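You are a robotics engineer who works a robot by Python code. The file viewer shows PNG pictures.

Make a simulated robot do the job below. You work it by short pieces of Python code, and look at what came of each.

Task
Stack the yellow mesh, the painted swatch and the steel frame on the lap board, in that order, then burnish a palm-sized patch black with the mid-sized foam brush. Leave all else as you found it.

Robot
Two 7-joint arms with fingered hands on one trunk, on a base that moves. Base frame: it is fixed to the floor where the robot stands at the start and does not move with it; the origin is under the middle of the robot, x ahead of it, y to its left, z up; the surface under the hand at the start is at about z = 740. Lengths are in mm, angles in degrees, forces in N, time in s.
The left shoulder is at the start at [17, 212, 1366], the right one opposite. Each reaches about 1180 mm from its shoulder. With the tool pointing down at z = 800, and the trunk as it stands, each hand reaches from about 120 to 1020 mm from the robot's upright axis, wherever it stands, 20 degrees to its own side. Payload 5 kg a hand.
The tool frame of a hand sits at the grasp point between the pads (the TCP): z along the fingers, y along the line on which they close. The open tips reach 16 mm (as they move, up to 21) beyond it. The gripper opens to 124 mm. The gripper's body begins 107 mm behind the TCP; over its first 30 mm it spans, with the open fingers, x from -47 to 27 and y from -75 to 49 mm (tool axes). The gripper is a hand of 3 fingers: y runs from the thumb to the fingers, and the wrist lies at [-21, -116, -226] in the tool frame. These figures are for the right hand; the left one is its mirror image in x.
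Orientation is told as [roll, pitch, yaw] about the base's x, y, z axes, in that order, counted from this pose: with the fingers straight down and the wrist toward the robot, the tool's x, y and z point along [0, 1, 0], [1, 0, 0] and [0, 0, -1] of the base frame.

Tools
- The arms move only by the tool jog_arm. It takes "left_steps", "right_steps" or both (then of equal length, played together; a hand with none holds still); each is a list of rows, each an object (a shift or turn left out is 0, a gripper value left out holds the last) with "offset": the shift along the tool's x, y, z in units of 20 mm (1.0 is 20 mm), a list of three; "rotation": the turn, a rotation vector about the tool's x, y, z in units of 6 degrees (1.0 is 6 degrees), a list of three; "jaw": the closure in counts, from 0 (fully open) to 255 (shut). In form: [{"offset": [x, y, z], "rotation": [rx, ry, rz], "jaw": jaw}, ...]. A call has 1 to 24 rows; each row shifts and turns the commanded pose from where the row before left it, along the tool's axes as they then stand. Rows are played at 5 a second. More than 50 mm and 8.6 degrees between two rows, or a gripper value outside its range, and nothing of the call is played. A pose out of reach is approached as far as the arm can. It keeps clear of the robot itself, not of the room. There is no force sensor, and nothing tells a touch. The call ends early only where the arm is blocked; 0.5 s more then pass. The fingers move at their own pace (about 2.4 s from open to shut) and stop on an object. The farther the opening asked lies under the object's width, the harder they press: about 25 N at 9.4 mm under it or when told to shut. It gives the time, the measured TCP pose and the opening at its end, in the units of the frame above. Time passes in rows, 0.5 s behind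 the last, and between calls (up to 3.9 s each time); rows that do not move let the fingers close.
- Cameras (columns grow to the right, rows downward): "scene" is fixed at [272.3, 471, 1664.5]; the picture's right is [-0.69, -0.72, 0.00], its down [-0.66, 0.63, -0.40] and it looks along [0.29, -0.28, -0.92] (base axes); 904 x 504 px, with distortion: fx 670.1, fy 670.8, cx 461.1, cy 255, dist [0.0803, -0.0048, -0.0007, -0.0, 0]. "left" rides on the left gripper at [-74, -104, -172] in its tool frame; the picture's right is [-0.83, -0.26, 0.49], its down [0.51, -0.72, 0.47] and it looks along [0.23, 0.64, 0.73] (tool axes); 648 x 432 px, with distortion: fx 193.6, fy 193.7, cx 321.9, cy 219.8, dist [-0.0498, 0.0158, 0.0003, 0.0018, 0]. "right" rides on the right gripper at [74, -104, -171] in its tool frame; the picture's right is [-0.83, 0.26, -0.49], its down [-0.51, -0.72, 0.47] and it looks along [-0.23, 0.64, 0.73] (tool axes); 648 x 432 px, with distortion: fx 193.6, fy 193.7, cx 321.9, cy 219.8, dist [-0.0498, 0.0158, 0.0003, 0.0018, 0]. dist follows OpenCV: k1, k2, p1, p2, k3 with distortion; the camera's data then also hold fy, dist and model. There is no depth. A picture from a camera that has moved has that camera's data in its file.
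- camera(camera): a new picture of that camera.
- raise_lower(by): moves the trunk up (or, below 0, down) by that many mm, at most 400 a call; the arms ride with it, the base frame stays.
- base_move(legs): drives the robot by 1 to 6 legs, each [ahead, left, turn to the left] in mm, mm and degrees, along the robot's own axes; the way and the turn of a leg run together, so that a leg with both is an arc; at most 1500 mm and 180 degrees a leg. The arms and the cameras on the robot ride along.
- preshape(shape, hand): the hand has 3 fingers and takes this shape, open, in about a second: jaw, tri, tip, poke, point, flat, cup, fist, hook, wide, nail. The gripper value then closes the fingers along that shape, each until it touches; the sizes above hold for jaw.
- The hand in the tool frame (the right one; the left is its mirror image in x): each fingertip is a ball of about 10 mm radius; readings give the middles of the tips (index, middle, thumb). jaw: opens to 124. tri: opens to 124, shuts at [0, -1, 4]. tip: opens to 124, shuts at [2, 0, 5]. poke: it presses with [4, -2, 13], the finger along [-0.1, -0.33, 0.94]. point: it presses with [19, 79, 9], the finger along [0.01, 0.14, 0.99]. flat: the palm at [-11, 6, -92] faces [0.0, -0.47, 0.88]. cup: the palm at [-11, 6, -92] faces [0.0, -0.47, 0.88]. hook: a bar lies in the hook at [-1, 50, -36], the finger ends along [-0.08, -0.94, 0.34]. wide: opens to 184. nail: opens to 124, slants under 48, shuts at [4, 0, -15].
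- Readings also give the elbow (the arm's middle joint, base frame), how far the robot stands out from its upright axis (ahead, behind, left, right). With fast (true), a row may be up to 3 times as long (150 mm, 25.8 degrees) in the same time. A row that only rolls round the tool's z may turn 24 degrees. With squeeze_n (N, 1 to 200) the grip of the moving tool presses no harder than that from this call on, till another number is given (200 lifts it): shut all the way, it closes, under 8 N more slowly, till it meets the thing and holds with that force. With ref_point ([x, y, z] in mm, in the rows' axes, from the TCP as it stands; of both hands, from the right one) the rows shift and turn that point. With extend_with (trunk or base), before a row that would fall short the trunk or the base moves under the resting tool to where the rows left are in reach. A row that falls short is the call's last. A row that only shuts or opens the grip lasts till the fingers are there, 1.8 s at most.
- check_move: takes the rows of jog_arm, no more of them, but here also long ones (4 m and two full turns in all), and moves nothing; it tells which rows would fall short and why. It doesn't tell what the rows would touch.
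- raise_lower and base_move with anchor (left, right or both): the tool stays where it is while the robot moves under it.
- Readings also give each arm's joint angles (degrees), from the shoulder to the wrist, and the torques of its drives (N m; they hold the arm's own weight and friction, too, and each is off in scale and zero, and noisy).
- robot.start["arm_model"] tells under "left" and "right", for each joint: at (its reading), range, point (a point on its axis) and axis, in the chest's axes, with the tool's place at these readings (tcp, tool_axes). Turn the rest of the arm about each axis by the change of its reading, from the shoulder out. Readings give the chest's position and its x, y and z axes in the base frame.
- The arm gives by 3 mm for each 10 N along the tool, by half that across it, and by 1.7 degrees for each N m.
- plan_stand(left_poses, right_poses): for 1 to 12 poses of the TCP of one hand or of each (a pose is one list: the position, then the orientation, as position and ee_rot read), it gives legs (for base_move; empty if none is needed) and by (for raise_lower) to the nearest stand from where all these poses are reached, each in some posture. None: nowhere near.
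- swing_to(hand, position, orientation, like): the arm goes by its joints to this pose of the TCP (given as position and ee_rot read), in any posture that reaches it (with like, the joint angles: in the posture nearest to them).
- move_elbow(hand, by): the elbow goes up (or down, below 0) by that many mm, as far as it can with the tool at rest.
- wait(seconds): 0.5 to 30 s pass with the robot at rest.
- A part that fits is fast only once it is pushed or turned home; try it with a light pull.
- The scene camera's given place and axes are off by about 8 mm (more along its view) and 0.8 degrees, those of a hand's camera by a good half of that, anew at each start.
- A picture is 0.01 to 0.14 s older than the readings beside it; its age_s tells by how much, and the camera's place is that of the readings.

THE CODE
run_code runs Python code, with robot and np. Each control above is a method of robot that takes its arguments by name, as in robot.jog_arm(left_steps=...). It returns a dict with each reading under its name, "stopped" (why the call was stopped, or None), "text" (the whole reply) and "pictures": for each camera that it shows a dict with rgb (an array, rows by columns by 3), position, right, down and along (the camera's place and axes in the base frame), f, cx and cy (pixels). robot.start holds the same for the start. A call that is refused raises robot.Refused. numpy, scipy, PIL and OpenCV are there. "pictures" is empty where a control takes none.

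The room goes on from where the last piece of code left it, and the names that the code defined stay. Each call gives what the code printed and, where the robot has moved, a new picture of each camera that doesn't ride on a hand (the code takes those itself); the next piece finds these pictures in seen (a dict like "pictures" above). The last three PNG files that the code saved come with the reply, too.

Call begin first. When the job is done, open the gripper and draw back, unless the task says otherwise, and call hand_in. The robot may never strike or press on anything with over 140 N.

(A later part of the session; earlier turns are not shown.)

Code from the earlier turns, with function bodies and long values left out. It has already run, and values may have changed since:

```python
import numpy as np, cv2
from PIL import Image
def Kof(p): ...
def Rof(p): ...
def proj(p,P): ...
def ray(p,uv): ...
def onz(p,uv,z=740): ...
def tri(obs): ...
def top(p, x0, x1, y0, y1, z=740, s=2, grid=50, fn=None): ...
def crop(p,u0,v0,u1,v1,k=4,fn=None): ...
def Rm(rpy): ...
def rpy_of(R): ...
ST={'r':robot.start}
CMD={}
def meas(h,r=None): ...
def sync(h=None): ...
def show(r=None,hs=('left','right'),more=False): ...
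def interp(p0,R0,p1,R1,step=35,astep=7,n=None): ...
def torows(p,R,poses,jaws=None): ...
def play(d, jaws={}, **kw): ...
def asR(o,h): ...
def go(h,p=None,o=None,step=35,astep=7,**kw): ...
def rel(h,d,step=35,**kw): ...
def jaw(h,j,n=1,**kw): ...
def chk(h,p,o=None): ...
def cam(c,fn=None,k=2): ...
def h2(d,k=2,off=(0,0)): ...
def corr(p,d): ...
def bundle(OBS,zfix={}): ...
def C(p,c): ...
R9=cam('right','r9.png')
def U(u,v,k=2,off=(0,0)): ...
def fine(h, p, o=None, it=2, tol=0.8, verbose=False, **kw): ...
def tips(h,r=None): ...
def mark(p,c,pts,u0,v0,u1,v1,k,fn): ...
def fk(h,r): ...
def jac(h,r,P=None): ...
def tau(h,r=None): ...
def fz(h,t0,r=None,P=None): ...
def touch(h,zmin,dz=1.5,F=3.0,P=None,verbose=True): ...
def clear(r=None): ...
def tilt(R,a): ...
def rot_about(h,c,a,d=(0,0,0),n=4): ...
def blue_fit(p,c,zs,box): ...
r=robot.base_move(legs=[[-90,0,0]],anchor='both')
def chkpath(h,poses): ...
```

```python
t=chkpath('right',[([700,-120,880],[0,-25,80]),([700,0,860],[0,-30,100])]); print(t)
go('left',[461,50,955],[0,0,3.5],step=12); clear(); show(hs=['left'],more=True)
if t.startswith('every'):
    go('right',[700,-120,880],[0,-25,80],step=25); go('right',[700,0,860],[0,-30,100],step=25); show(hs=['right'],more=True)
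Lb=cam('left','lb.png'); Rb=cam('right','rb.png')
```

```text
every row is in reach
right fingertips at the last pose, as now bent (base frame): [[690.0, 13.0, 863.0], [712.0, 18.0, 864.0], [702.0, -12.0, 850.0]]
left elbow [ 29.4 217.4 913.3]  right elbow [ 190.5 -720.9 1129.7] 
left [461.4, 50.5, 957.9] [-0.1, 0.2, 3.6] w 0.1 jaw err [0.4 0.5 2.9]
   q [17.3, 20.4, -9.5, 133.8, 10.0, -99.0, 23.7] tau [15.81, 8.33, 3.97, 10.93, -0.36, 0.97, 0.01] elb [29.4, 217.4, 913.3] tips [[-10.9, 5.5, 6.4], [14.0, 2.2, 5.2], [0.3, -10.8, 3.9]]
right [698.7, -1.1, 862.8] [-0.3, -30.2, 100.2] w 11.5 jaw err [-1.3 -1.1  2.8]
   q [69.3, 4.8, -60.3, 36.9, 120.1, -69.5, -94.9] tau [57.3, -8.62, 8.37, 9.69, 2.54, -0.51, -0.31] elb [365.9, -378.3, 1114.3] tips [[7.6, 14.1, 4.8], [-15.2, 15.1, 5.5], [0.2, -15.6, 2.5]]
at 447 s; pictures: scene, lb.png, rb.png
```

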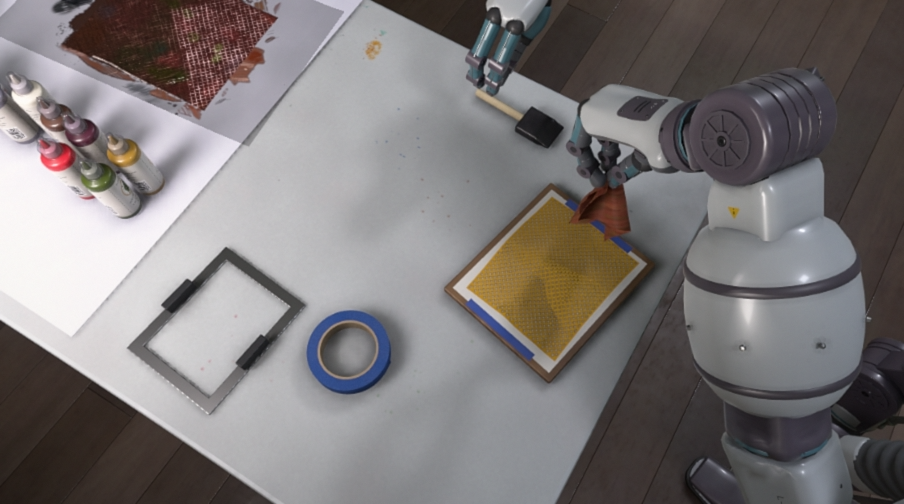

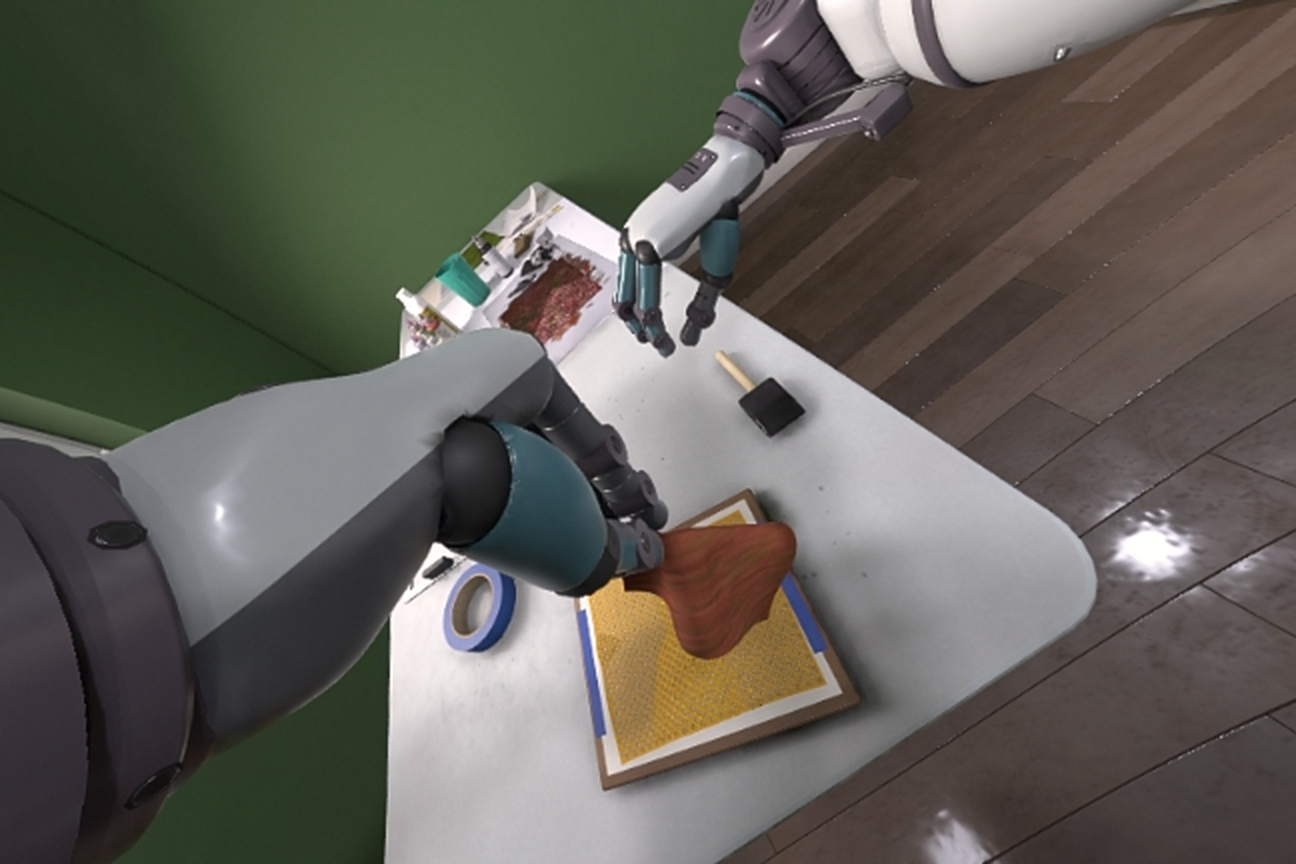

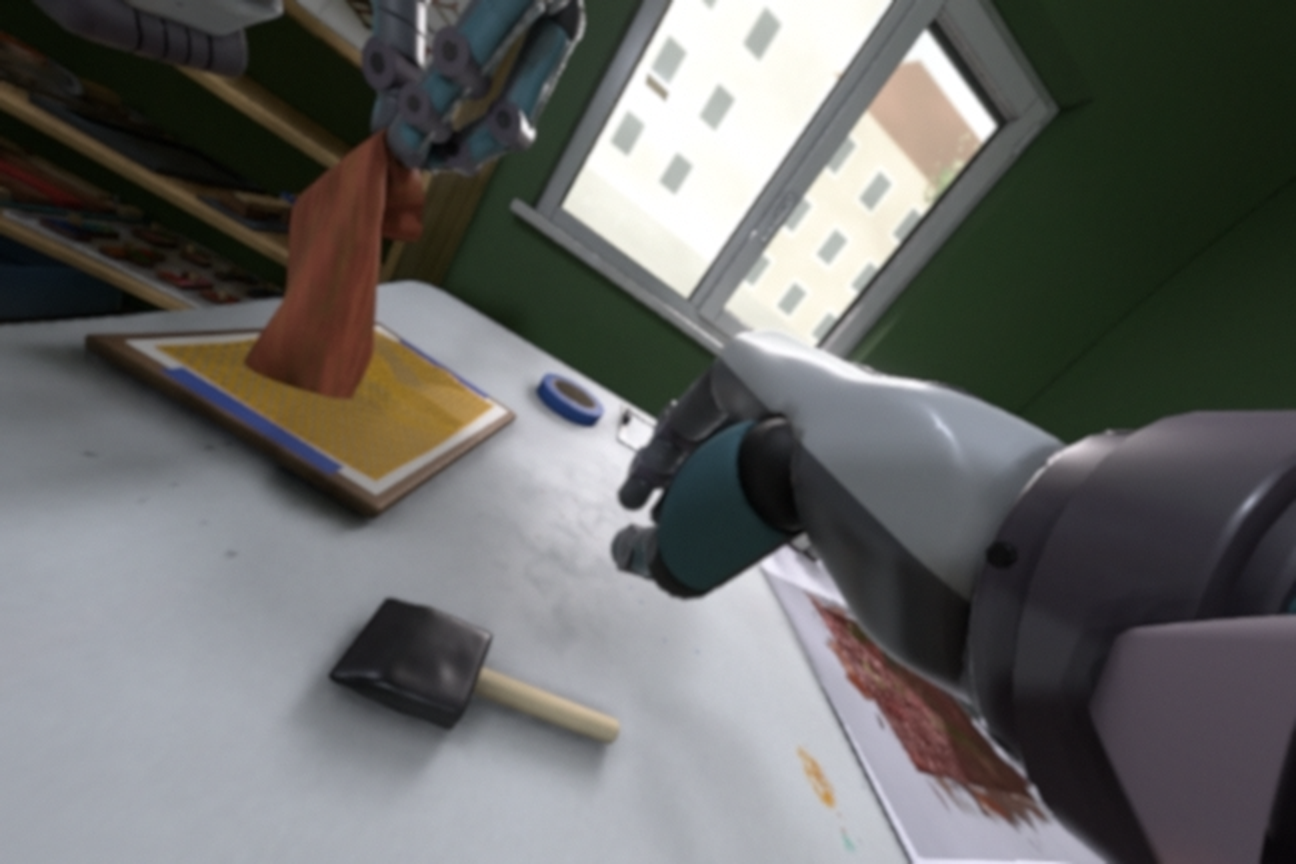

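```python
S=cam('scene'); crop(S,540,160,680,270,8,'c1.png'); crop(Rb,90,50,240,230,6,'c2.png')
lb=C(Lb,'left'); rb=C(Rb,'right')
print('NR',*tri([(rb,U(246,361)),(lb,U(768,617))]))
```

```text
NR [432.99  30.19 779.47] [array([5.7, 0.1]), array([3.5, 1.1])]
at 451 s; pictures: c1.png, c2.png
```

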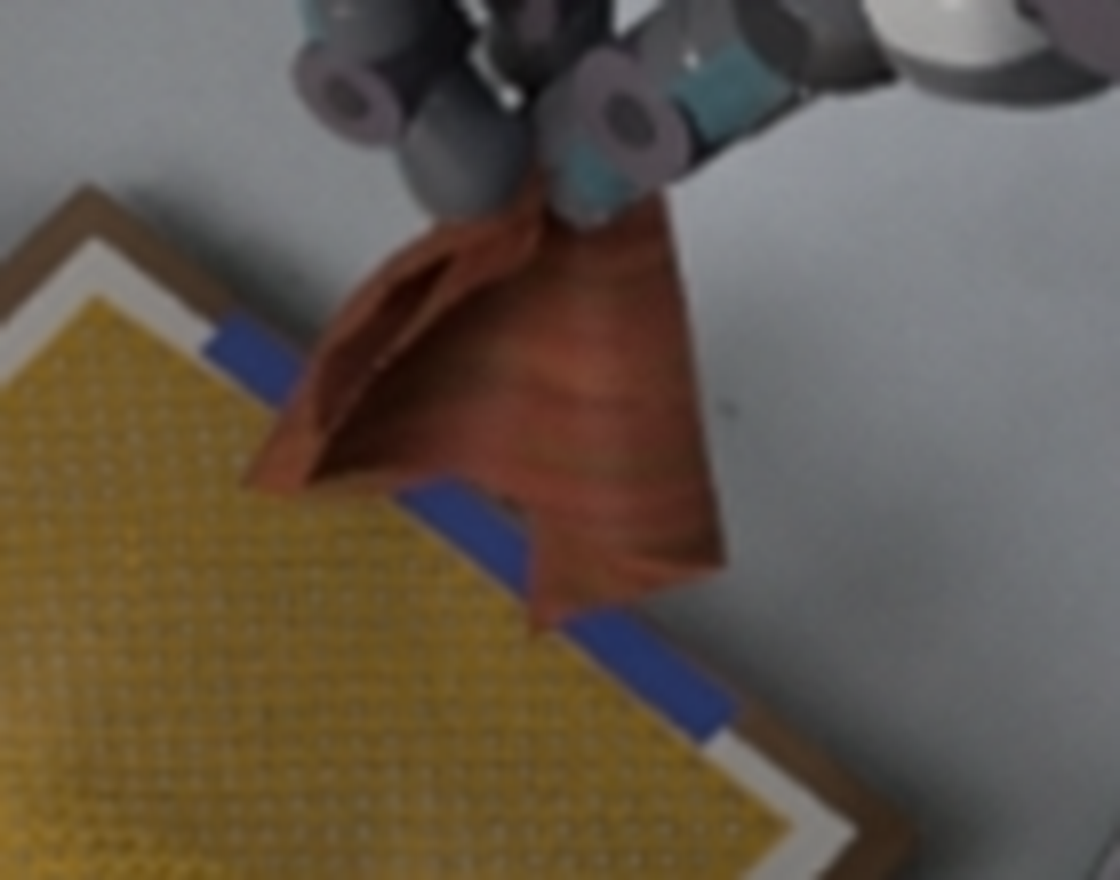

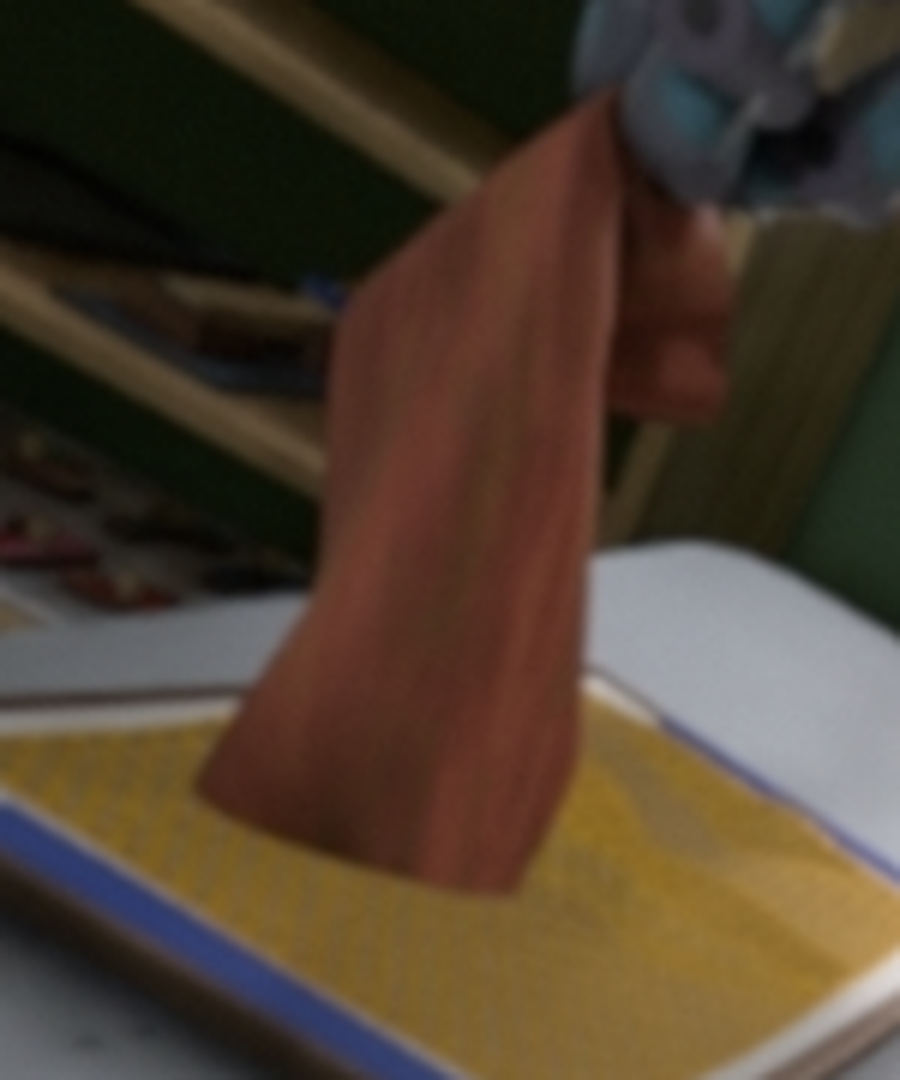

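```python
go('left',[462,48,932],step=6)
go('left',[460,82,893],step=6)
Rb=cam('right'); crop(Rb,60,50,280,270,4,'c3.png')
go('left',[458,116,860],step=6); show(hs=['left'])
Lb=cam('left'); crop(Lb,220,180,520,432,4,'c1.png'); Rb=cam('right'); crop(Rb,60,50,280,270,4,'c2.png');
```

```text
left [458.5, 115.8, 860.9] [0.2, -0.2, 3.6] w 0.1 jaw err [ 0.5 -0.2  0.9]
at 459 s; pictures: scene, c3.png, c1.png, c2.png
```

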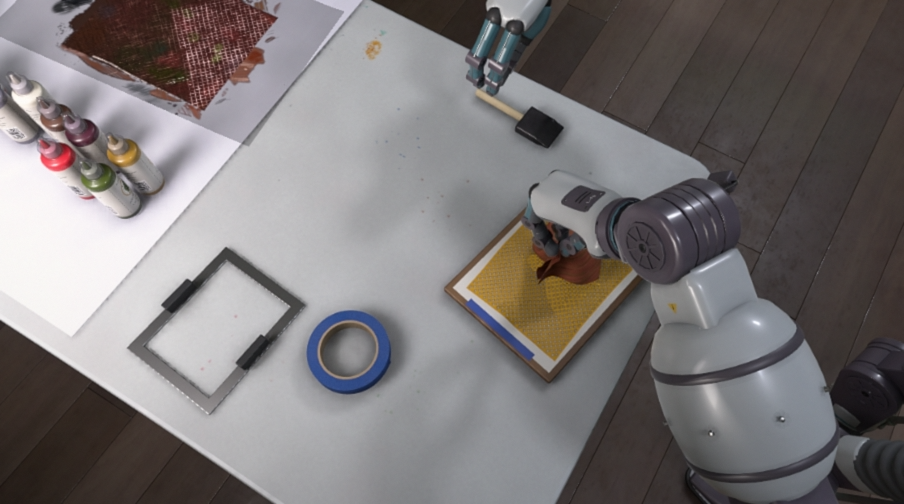

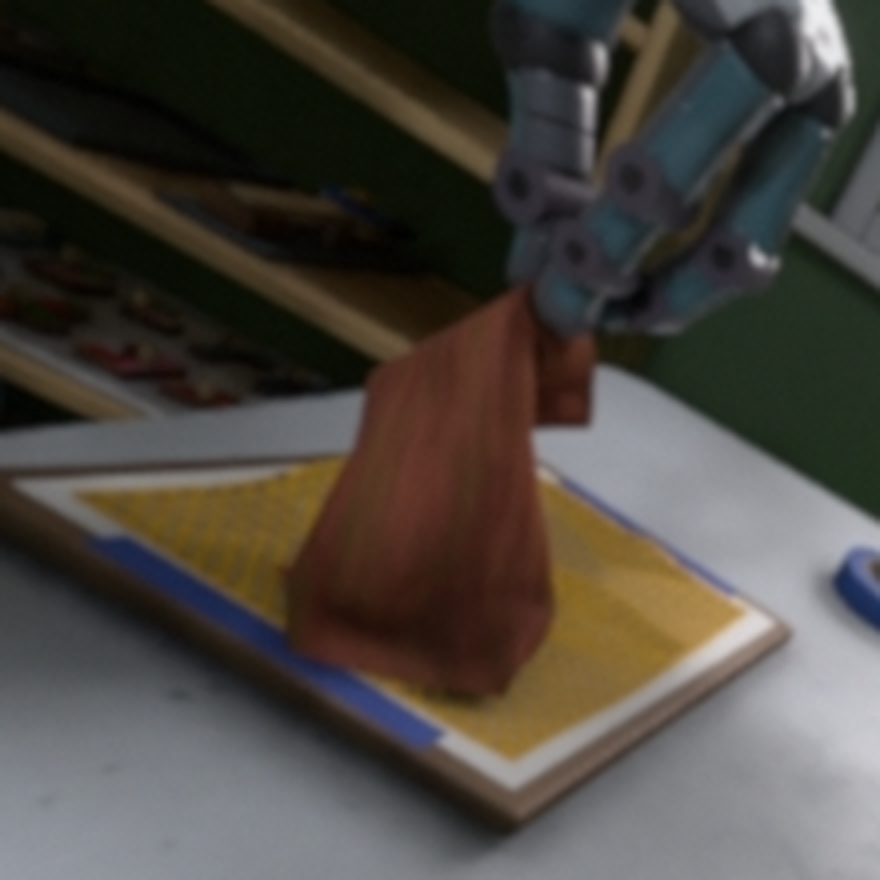

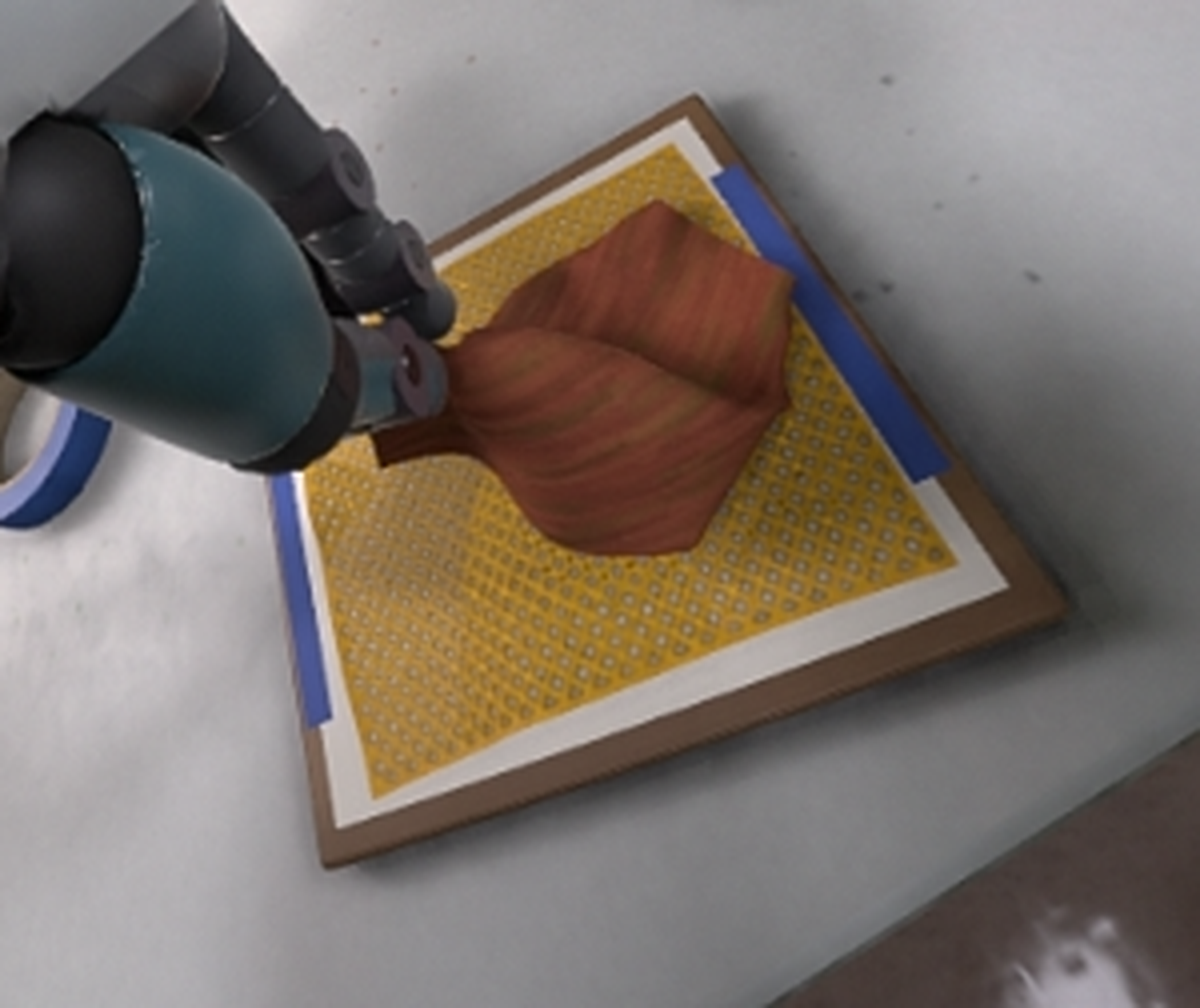

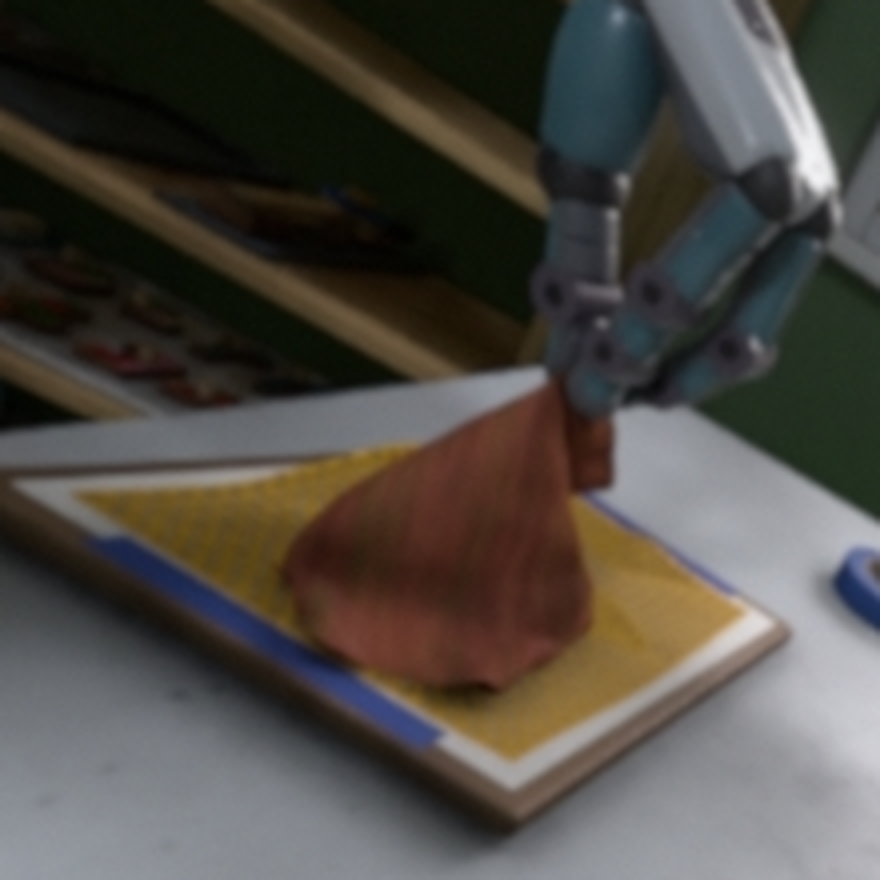

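```python
go('left',[460,80,900],step=10); go('left',[461,50,950],step=10)
t=chkpath('left',[([461,-95,945],[0,0,3.5]),([461,-90,915],[0,0,3.5]),([461,-30,865],[0,0,3.5]),([461,100,865],[0,0,3.5])]); print(t)
if t.startswith('every'):
    go('right',[720,-60,860],[0,-30,100],step=25)
    go('left',[462,-95,945],step=10); show(more=True); clear()
Lb=cam('left','lb.png'); Rb=cam('right','rb.png')
```

```text
every row is in reach
left fingertips at the last pose, as now bent (base frame): [[467.0, 91.0, 861.0], [462.0, 116.0, 862.0], [450.0, 100.0, 863.0]]
left [463.0, -96.3, 946.0] [0.2, -0.1, 3.7] w 0.1 jaw err [ 1.  -1.3  1. ]
   q [23.6, 13.0, -28.9, 130.1, -4.0, -102.9, 33.5] tau [18.19, 1.3, 2.61, 11.67, -0.69, 1.09, 0.07] elb [75.9, 143.0, 901.7] tips [[-10.9, 5.5, 6.4], [14.0, 2.2, 5.2], [0.3, -10.8, 3.9]]
right [719.8, -58.6, 861.4] [0.0, -30.1, 99.9] w 11.5 jaw err [-0.2  1.4  1.4]
   q [70.6, 6.1, -57.8, 31.6, 119.8, -74.9, -98.3] tau [57.33, -5.51, 6.79, 9.75, 2.52, -0.59, -0.29] elb [368.1, -388.4, 1125.2] tips [[7.6, 14.1, 4.8], [-15.2, 15.1, 5.5], [0.2, -15.6, 2.5]]
left elbow [ 75.9 143.  901.7]  right elbow [ 368.1 -388.4 1125.2]
at 468 s; pictures: scene, lb.png, rb.png
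```

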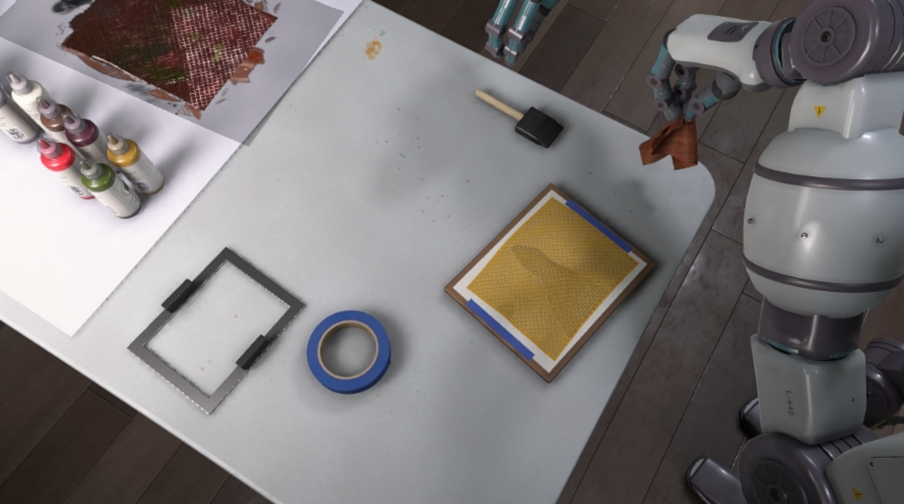

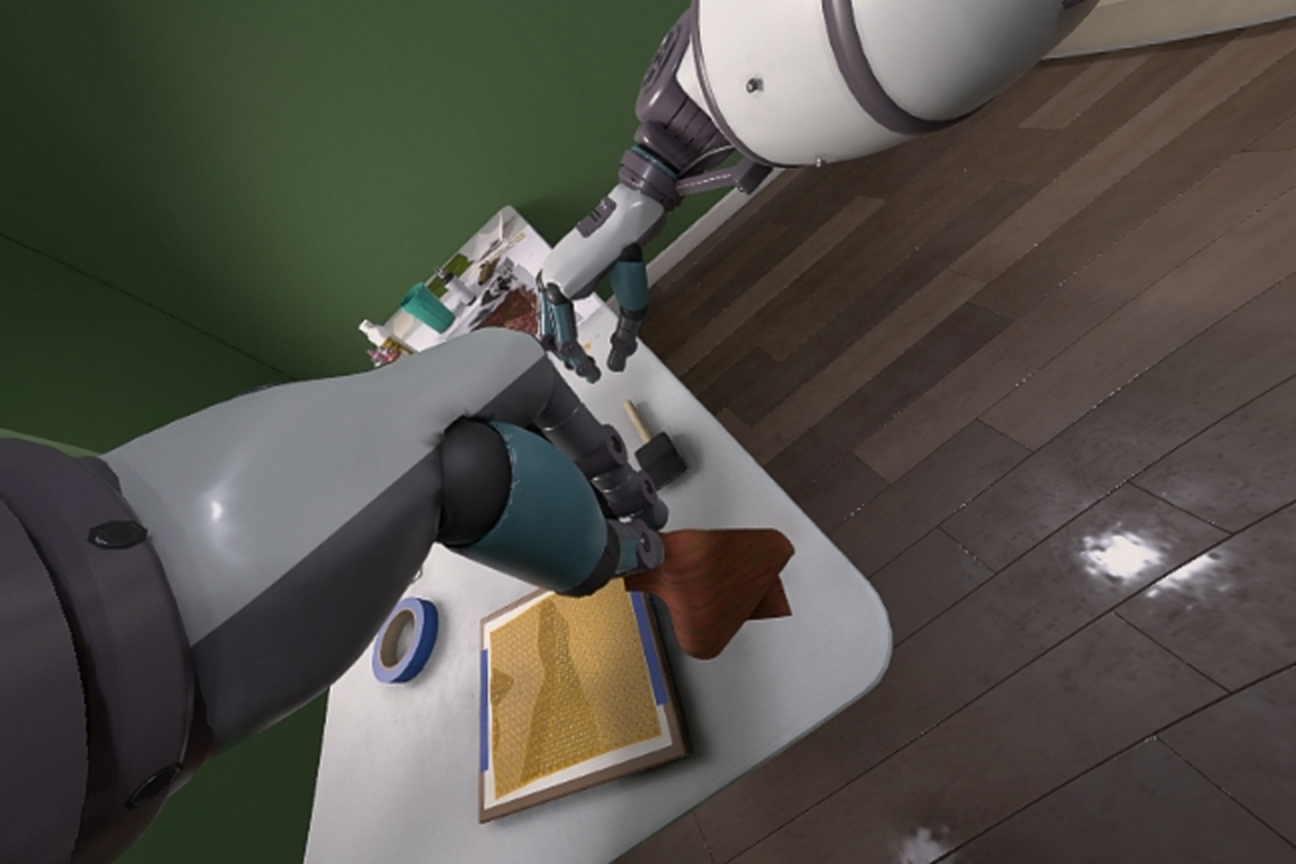

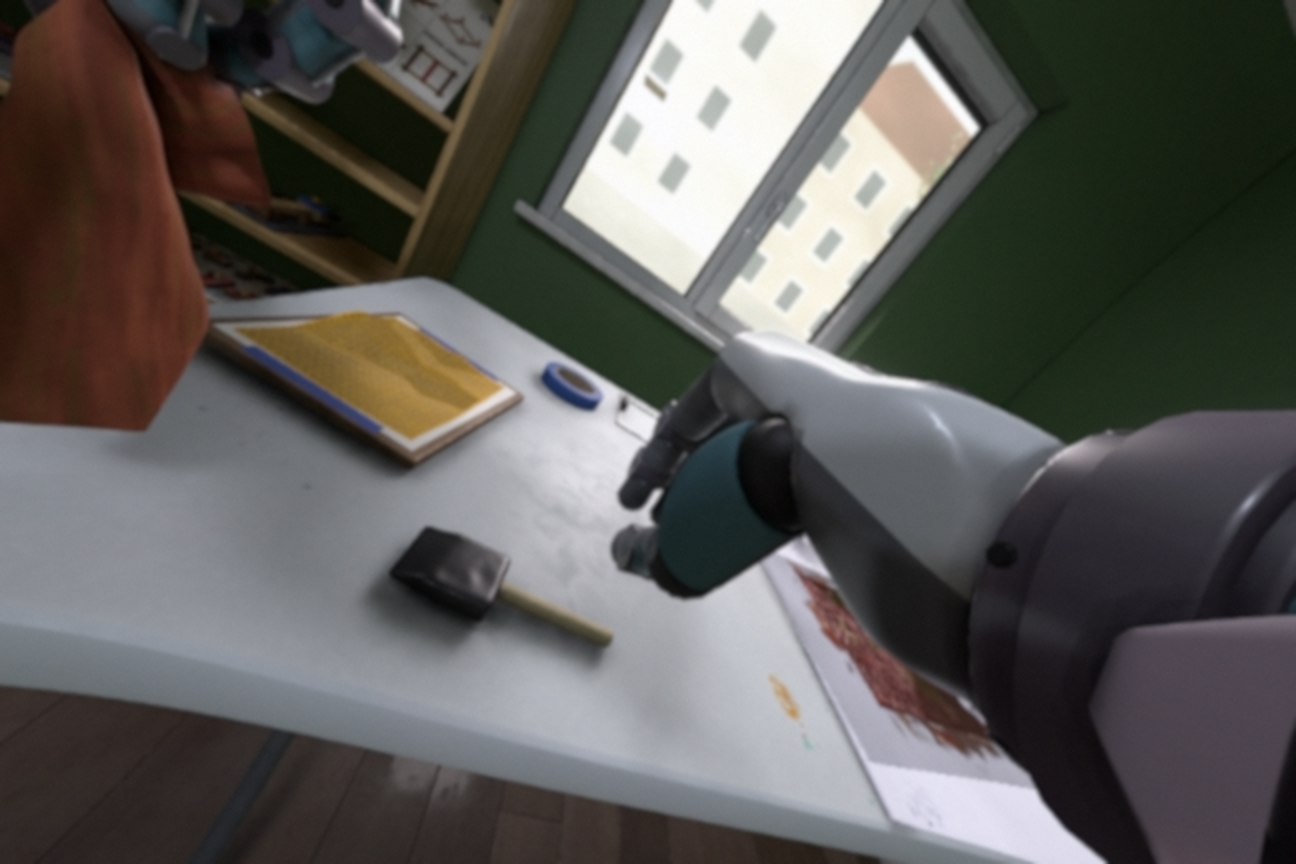

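```python
go('left',[462,-95,920],step=8)
go('left',[461,-35,897],step=8)
Lb=cam('left'); crop(Lb,220,180,520,432,3,'c3.png')
go('left',[460,20,872],step=8); show(hs=['left'])
Lb=cam('left'); crop(Lb,220,180,520,432,4,'c1.png'); Rb=cam('right'); crop(Rb,0,50,280,270,4,'c2.png');
```

```text
left [460.9, 21.4, 874.3] [0.1, 0.0, 3.6] w 0.1 jaw err [0.9 1.4 2.3]
at 478 s; pictures: scene, c3.png, c1.png, c2.png
```

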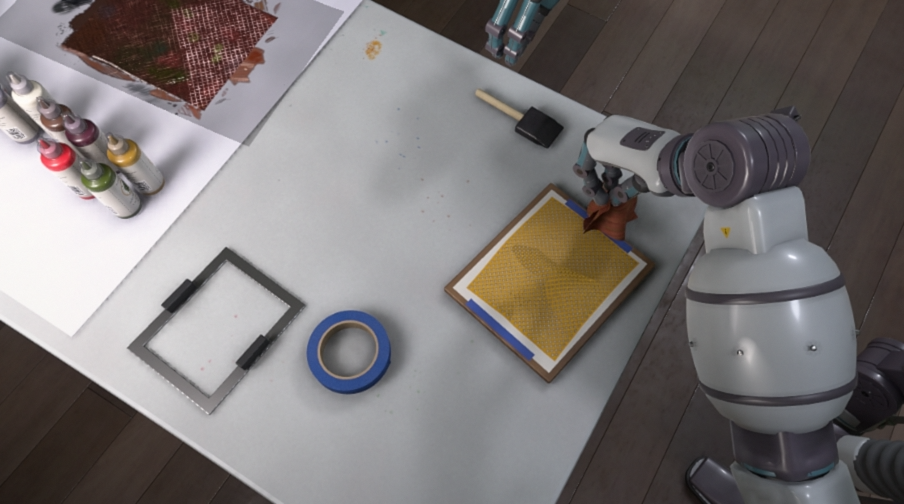

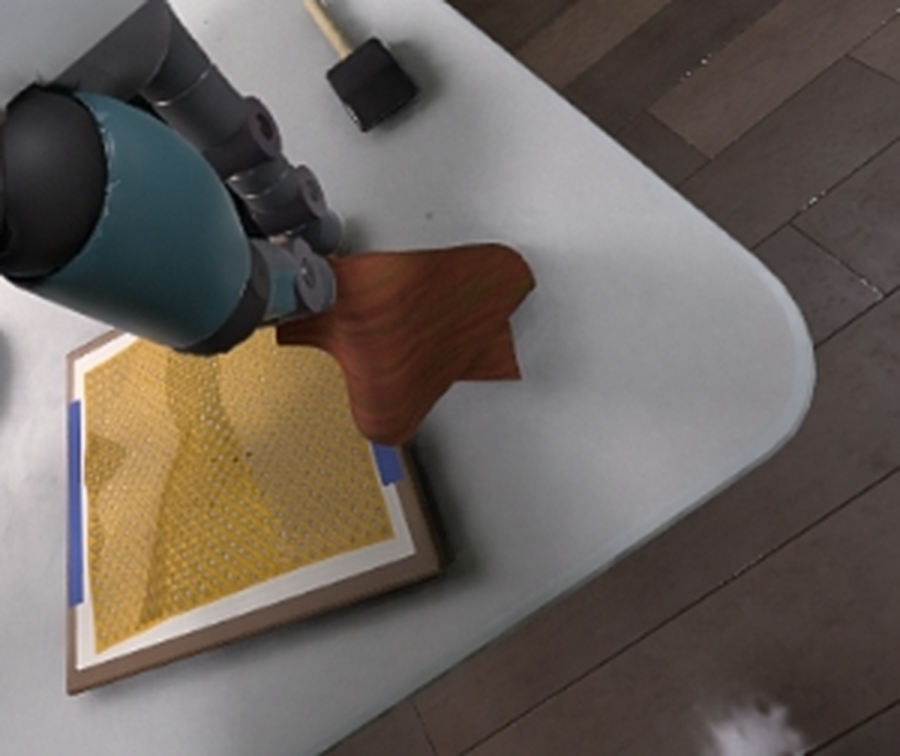

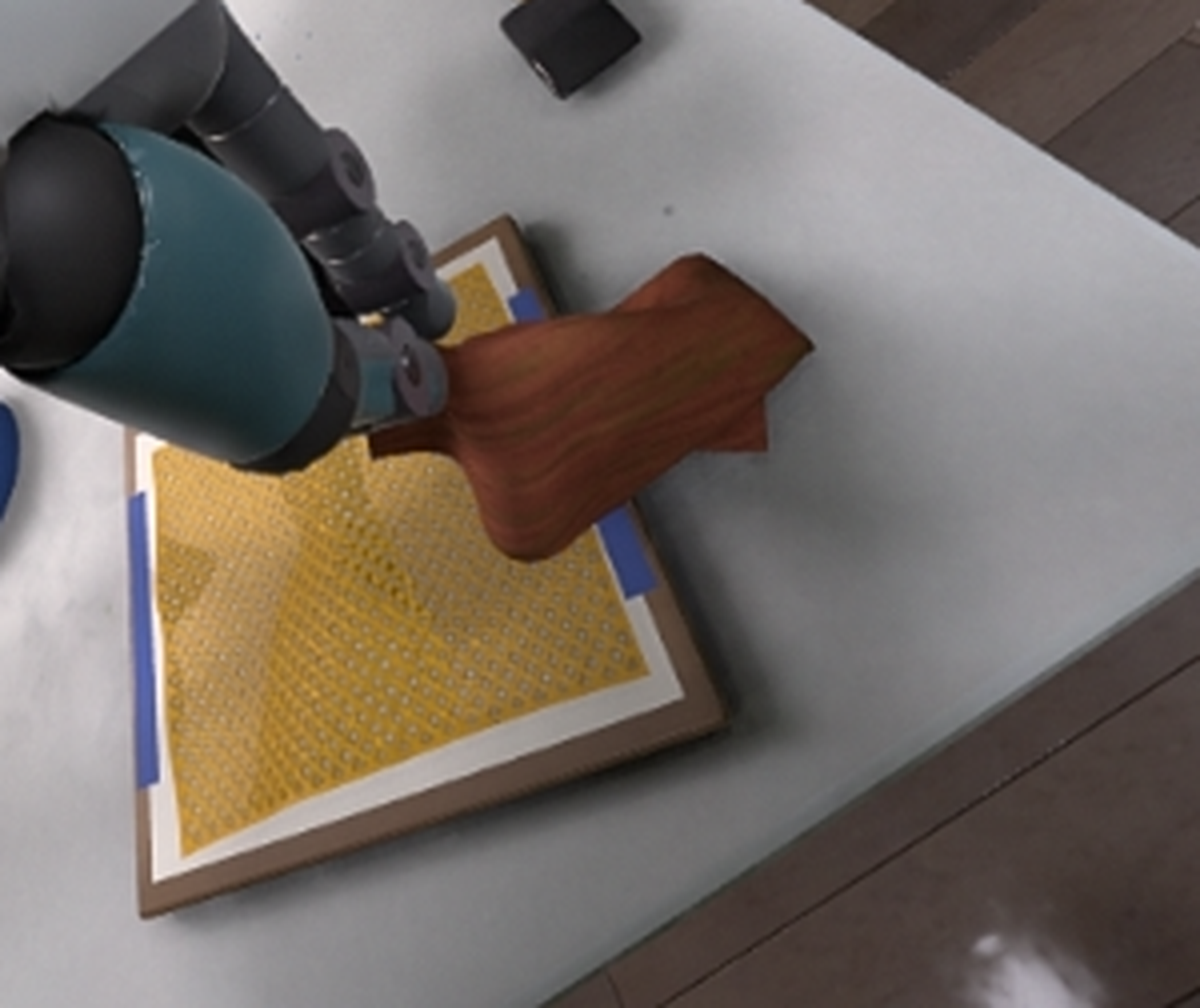

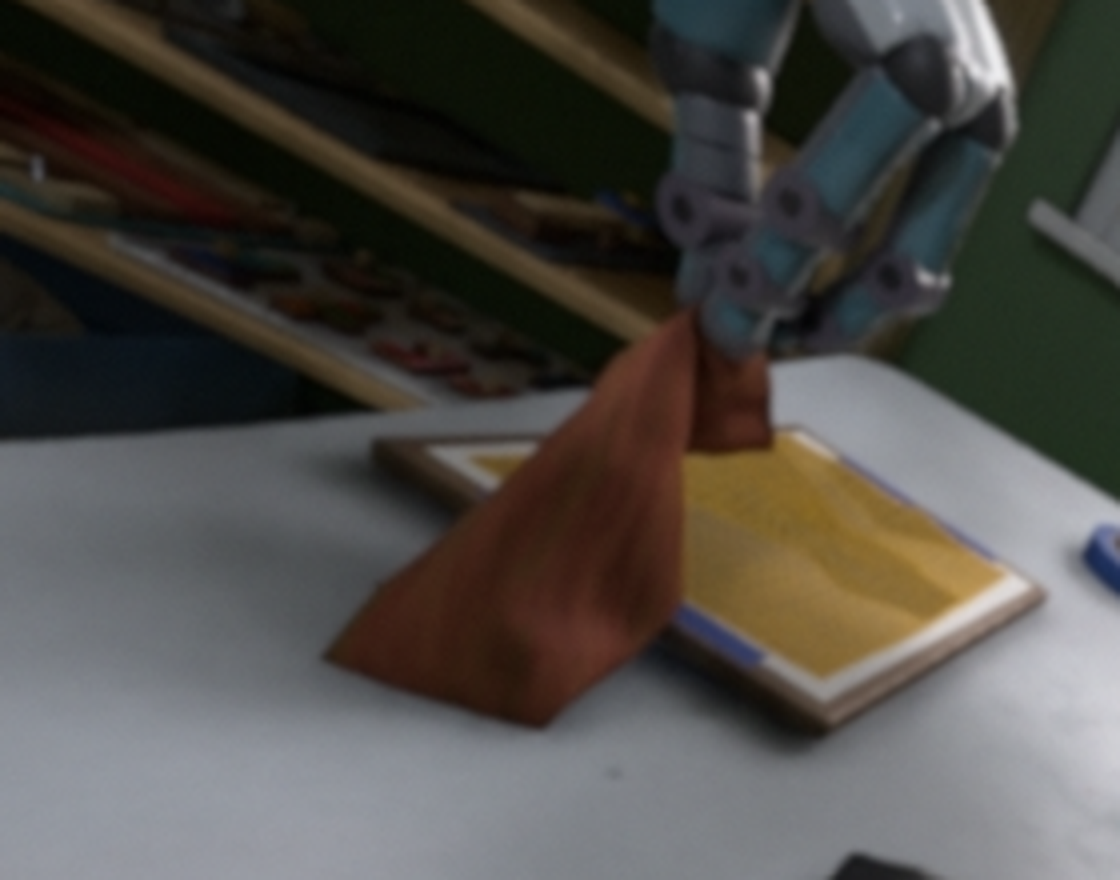

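```python
go('left',[470,-10,950],step=10)
go('right',[680,-200,900],[0,-25,70],step=25)
t=chkpath('left',[([560,120,1000],[0,0,3.5]),([620,220,1010],[0,0,3.5])]); print(t)
go('left',[560,120,1000],step=15); go('left',[620,220,1010],step=15); show(more=True); clear()
t=chkpath('right',[([600,60,880],[0,-40,60])]); print(t)
if t.startswith('every'): go('right',[620,40,880],[0,-40,60],step=25); show(hs=['right'],more=True); clear()
Lb=cam('left','lb.png'); Rb=cam('right','rb.png'); S=cam('scene'); crop(S,330,100,530,260,6,'c1.png');
```

```text
every row is in reach
left fingertips at the last pose, as now bent (base frame): [[627.0, 211.0, 1006.0], [622.0, 236.0, 1007.0], [610.0, 220.0, 1008.0]]
left [619.6, 221.9, 1012.6] [0.1, 0.1, 3.6] w 0.1 jaw err [-0.4  1.9  2.6]
   q [33.9, 31.9, -1.6, 109.7, 27.9, -91.5, 14.5] tau [25.75, 16.79, 7.3, 10.93, -0.31, 1.19, 0.11] elb [138.3, 306.8, 997.1] tips [[-10.9, 5.5, 6.4], [14.0, 2.2, 5.2], [0.3, -10.8, 3.9]]
right [680.4, -201.0, 900.1] [0.1, -24.9, 70.0] w 11.5 jaw err [ 0.4 -1.   0.1]
   q [61.8, 37.8, -63.3, 81.2, 109.7, -38.9, -59.8] tau [46.8, 6.88, 14.09, 7.64, 1.73, 0.43, -0.28] elb [267.0, -635.1, 1113.5] tips [[7.6, 14.1, 4.8], [-15.2, 15.1, 5.5], [0.2, -15.6, 2.5]]
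left elbow [138.3 306.8 997.1]  right elbow [ 267.  -635.1 1113.5] 
every row is in reach
right fingertips at the last pose, as now bent (base frame): [[600.0, 76.0, 885.0], [620.0, 65.0, 886.0], [595.0, 51.0, 868.0]]
right [622.7, 39.5, 880.9] [-0.1, -39.7, 60.0] w 11.5 jaw err [ 2.7 -0.5  0.9]
   q [52.7, 22.9, -66.5, 88.1, 63.8, -11.8, -18.9] tau [42.08, -2.82, 11.49, 11.78, 0.56, 1.52, -0.24] elb [259.1, -525.3, 1019.6] tips [[7.6, 14.1, 4.8], [-15.2, 15.1, 5.5], [0.2, -15.6, 2.5]]
left elbow [140.7 308.  991.9]  right elbow [ 259.1 -525.3 1019.6]
at 493 s; pictures: scene, lb.png, rb.png, c1.png
```

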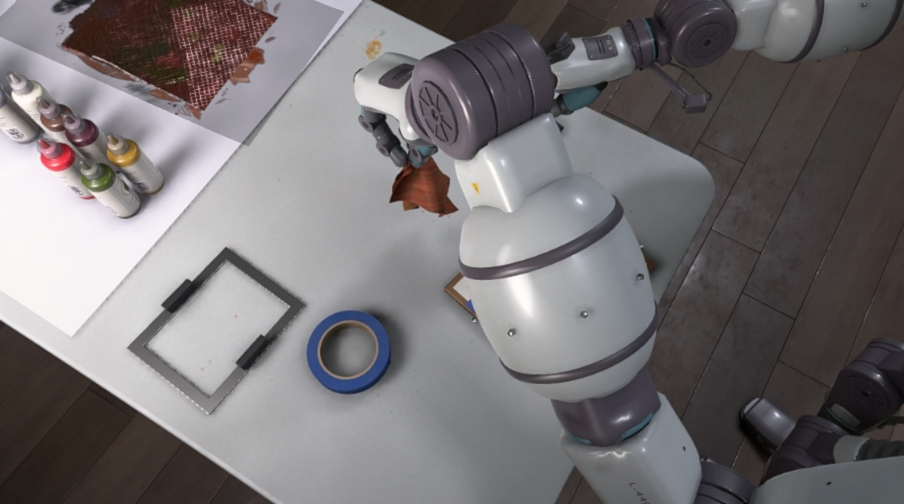

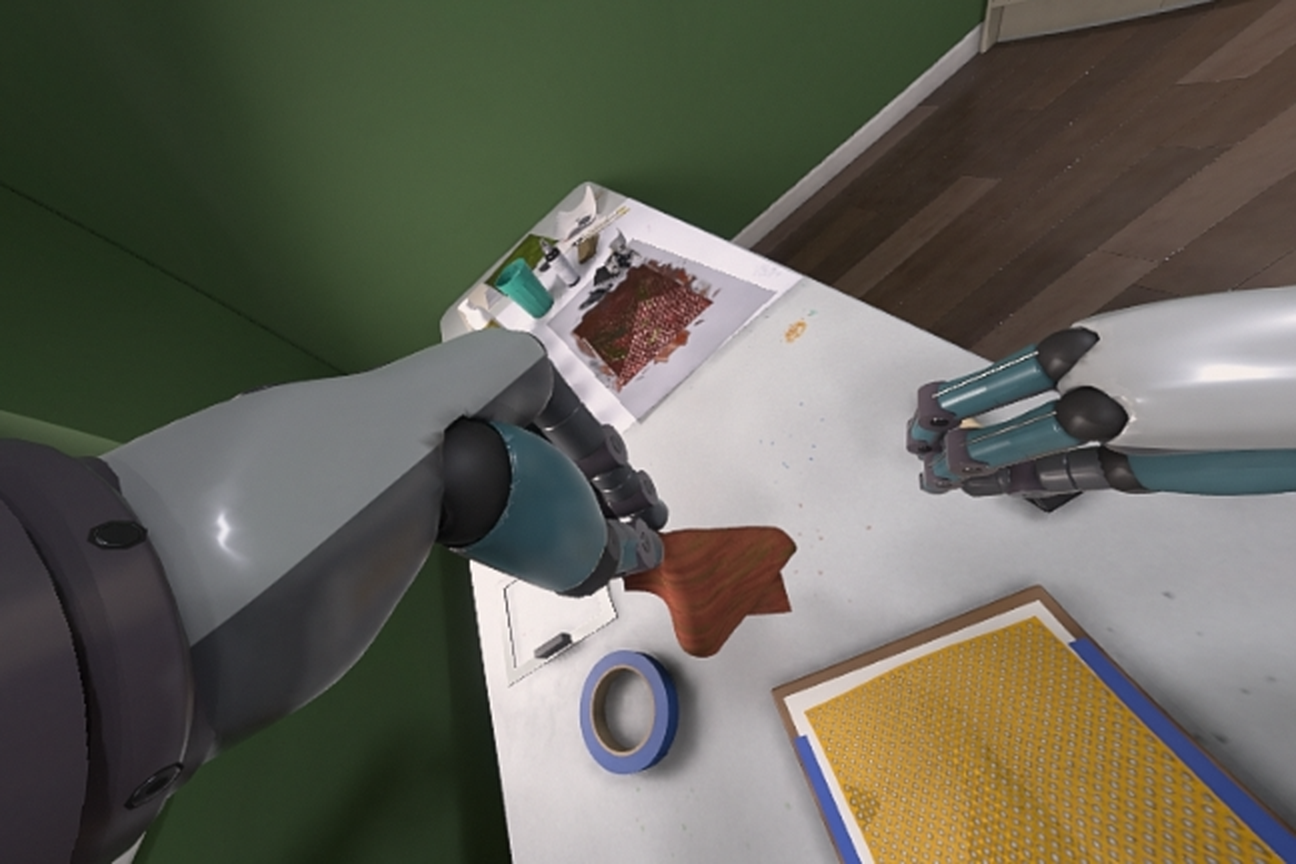

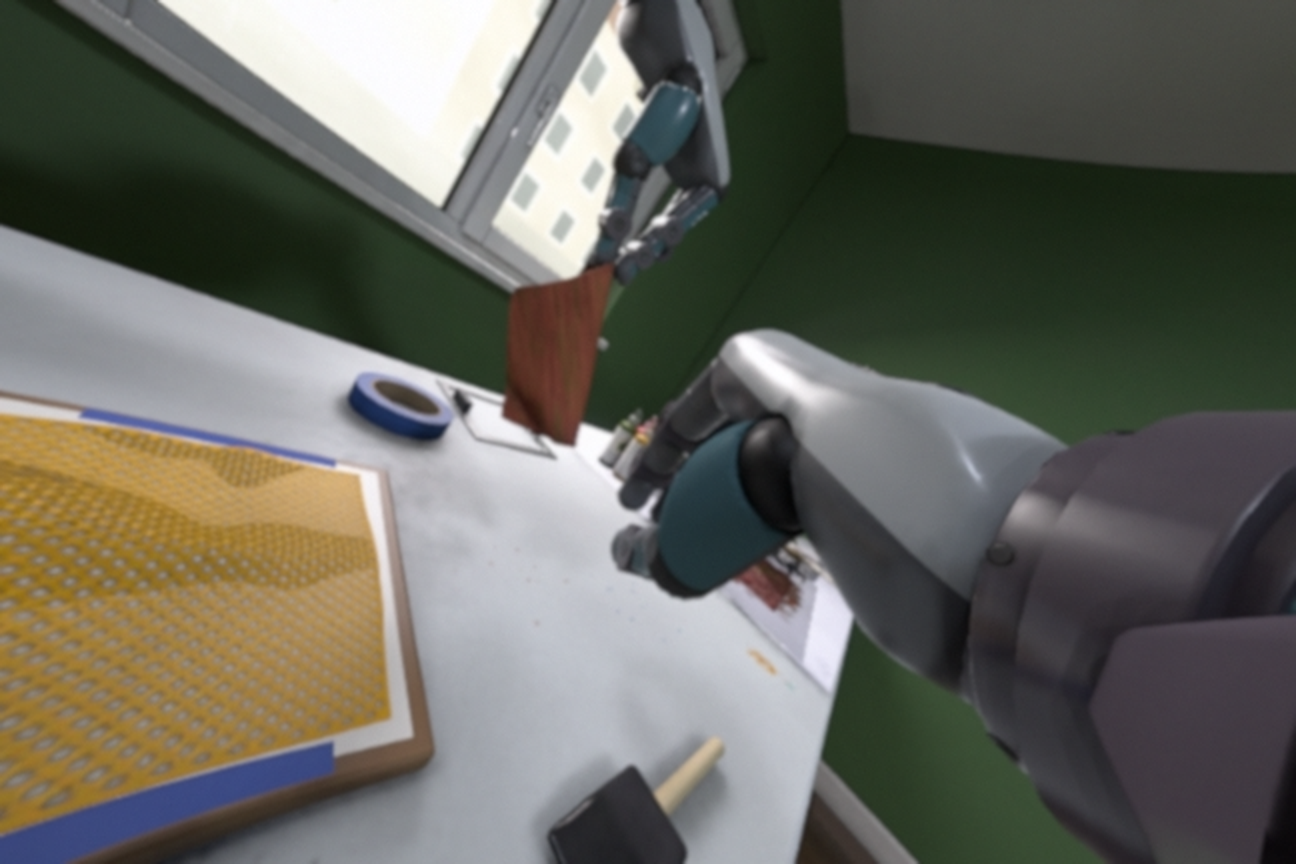

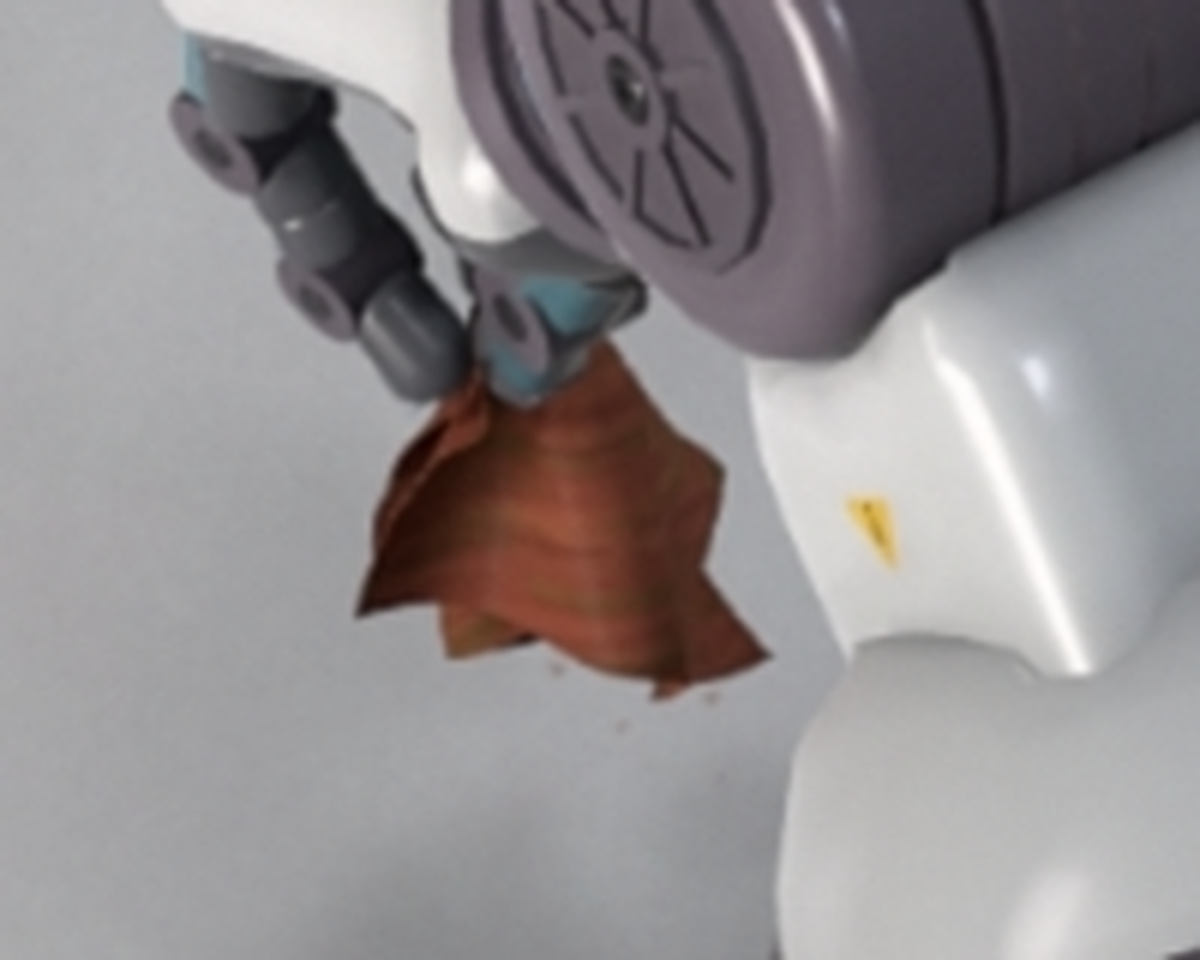

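```python
t=chkpath('right',[([720,130,900],[0,-45,35])]); print(t)
go('right',[720,130,900],[0,-45,35],step=20); show(hs=['right'],more=True); clear()
VW=[]
for yaw in (3.5,-40,-80,45,90):
    t=chkpath('left',[([620,220,1010],[0,0,yaw])])
    if not t.startswith('every'): print(yaw,t); continue
    go('left',[620,220,1010],[0,0,yaw],astep=6); ST['r']=robot.wait(seconds=0.7); clear()
    VW.append((yaw,meas('left'),cam('right'),cam('scene'),cam('left')))
    if ST['r']['left_elbow'][1]>470: break
ims=[np.array(crop(v[2],110,40,350,340,2)) for v in VW]
Image.fromarray(np.hstack(ims[:3])).save('c1.png'); Image.fromarray(np.hstack(ims[3:])).save('c2.png')
Image.fromarray(np.hstack([np.array(crop(v[3],360,110,490,240,3)) for v in VW])).save('c3.png')
```

```text
every row is in reach
right fingertips at the last pose, as now bent (base frame): [[726.0, 144.0, 907.0], [740.0, 126.0, 907.0], [713.0, 124.0, 887.0]]
right [719.7, 128.8, 899.8] [-0.1, -44.9, 35.0] w 11.5 jaw err [-0.3 -1.2 -0.2]
   q [35.6, -9.3, -32.7, 75.3, 7.7, -17.8, -2.5] tau [38.57, -24.53, 2.77, 15.48, 0.27, 1.76, -0.23] elb [168.9, -271.6, 936.7] tips [[7.6, 14.1, 4.8], [-15.2, 15.1, 5.5], [0.2, -15.6, 2.5]]
left elbow [140.7 308.  991.9]  right elbow [ 168.9 -271.6  936.7] 
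left elbow [140.7 308.  991.9]  right elbow [ 168.7 -272.5  939.4] 
left elbow [ 153.6  348.6 1035.2]  right elbow [ 167.7 -276.4  939.2] 
left elbow [ 206.   356.5 1075.5]  right elbow [ 168.1 -271.8  940.1] 
left elbow [174.5 265.6 985.4]  right elbow [ 168.1 -271.8  940.1] 
left elbow [246.9  38.  976.4]  right elbow [ 168.1 -271.8  940.1]
at 514 s; pictures: scene, c1.png, c2.png, c3.png
```

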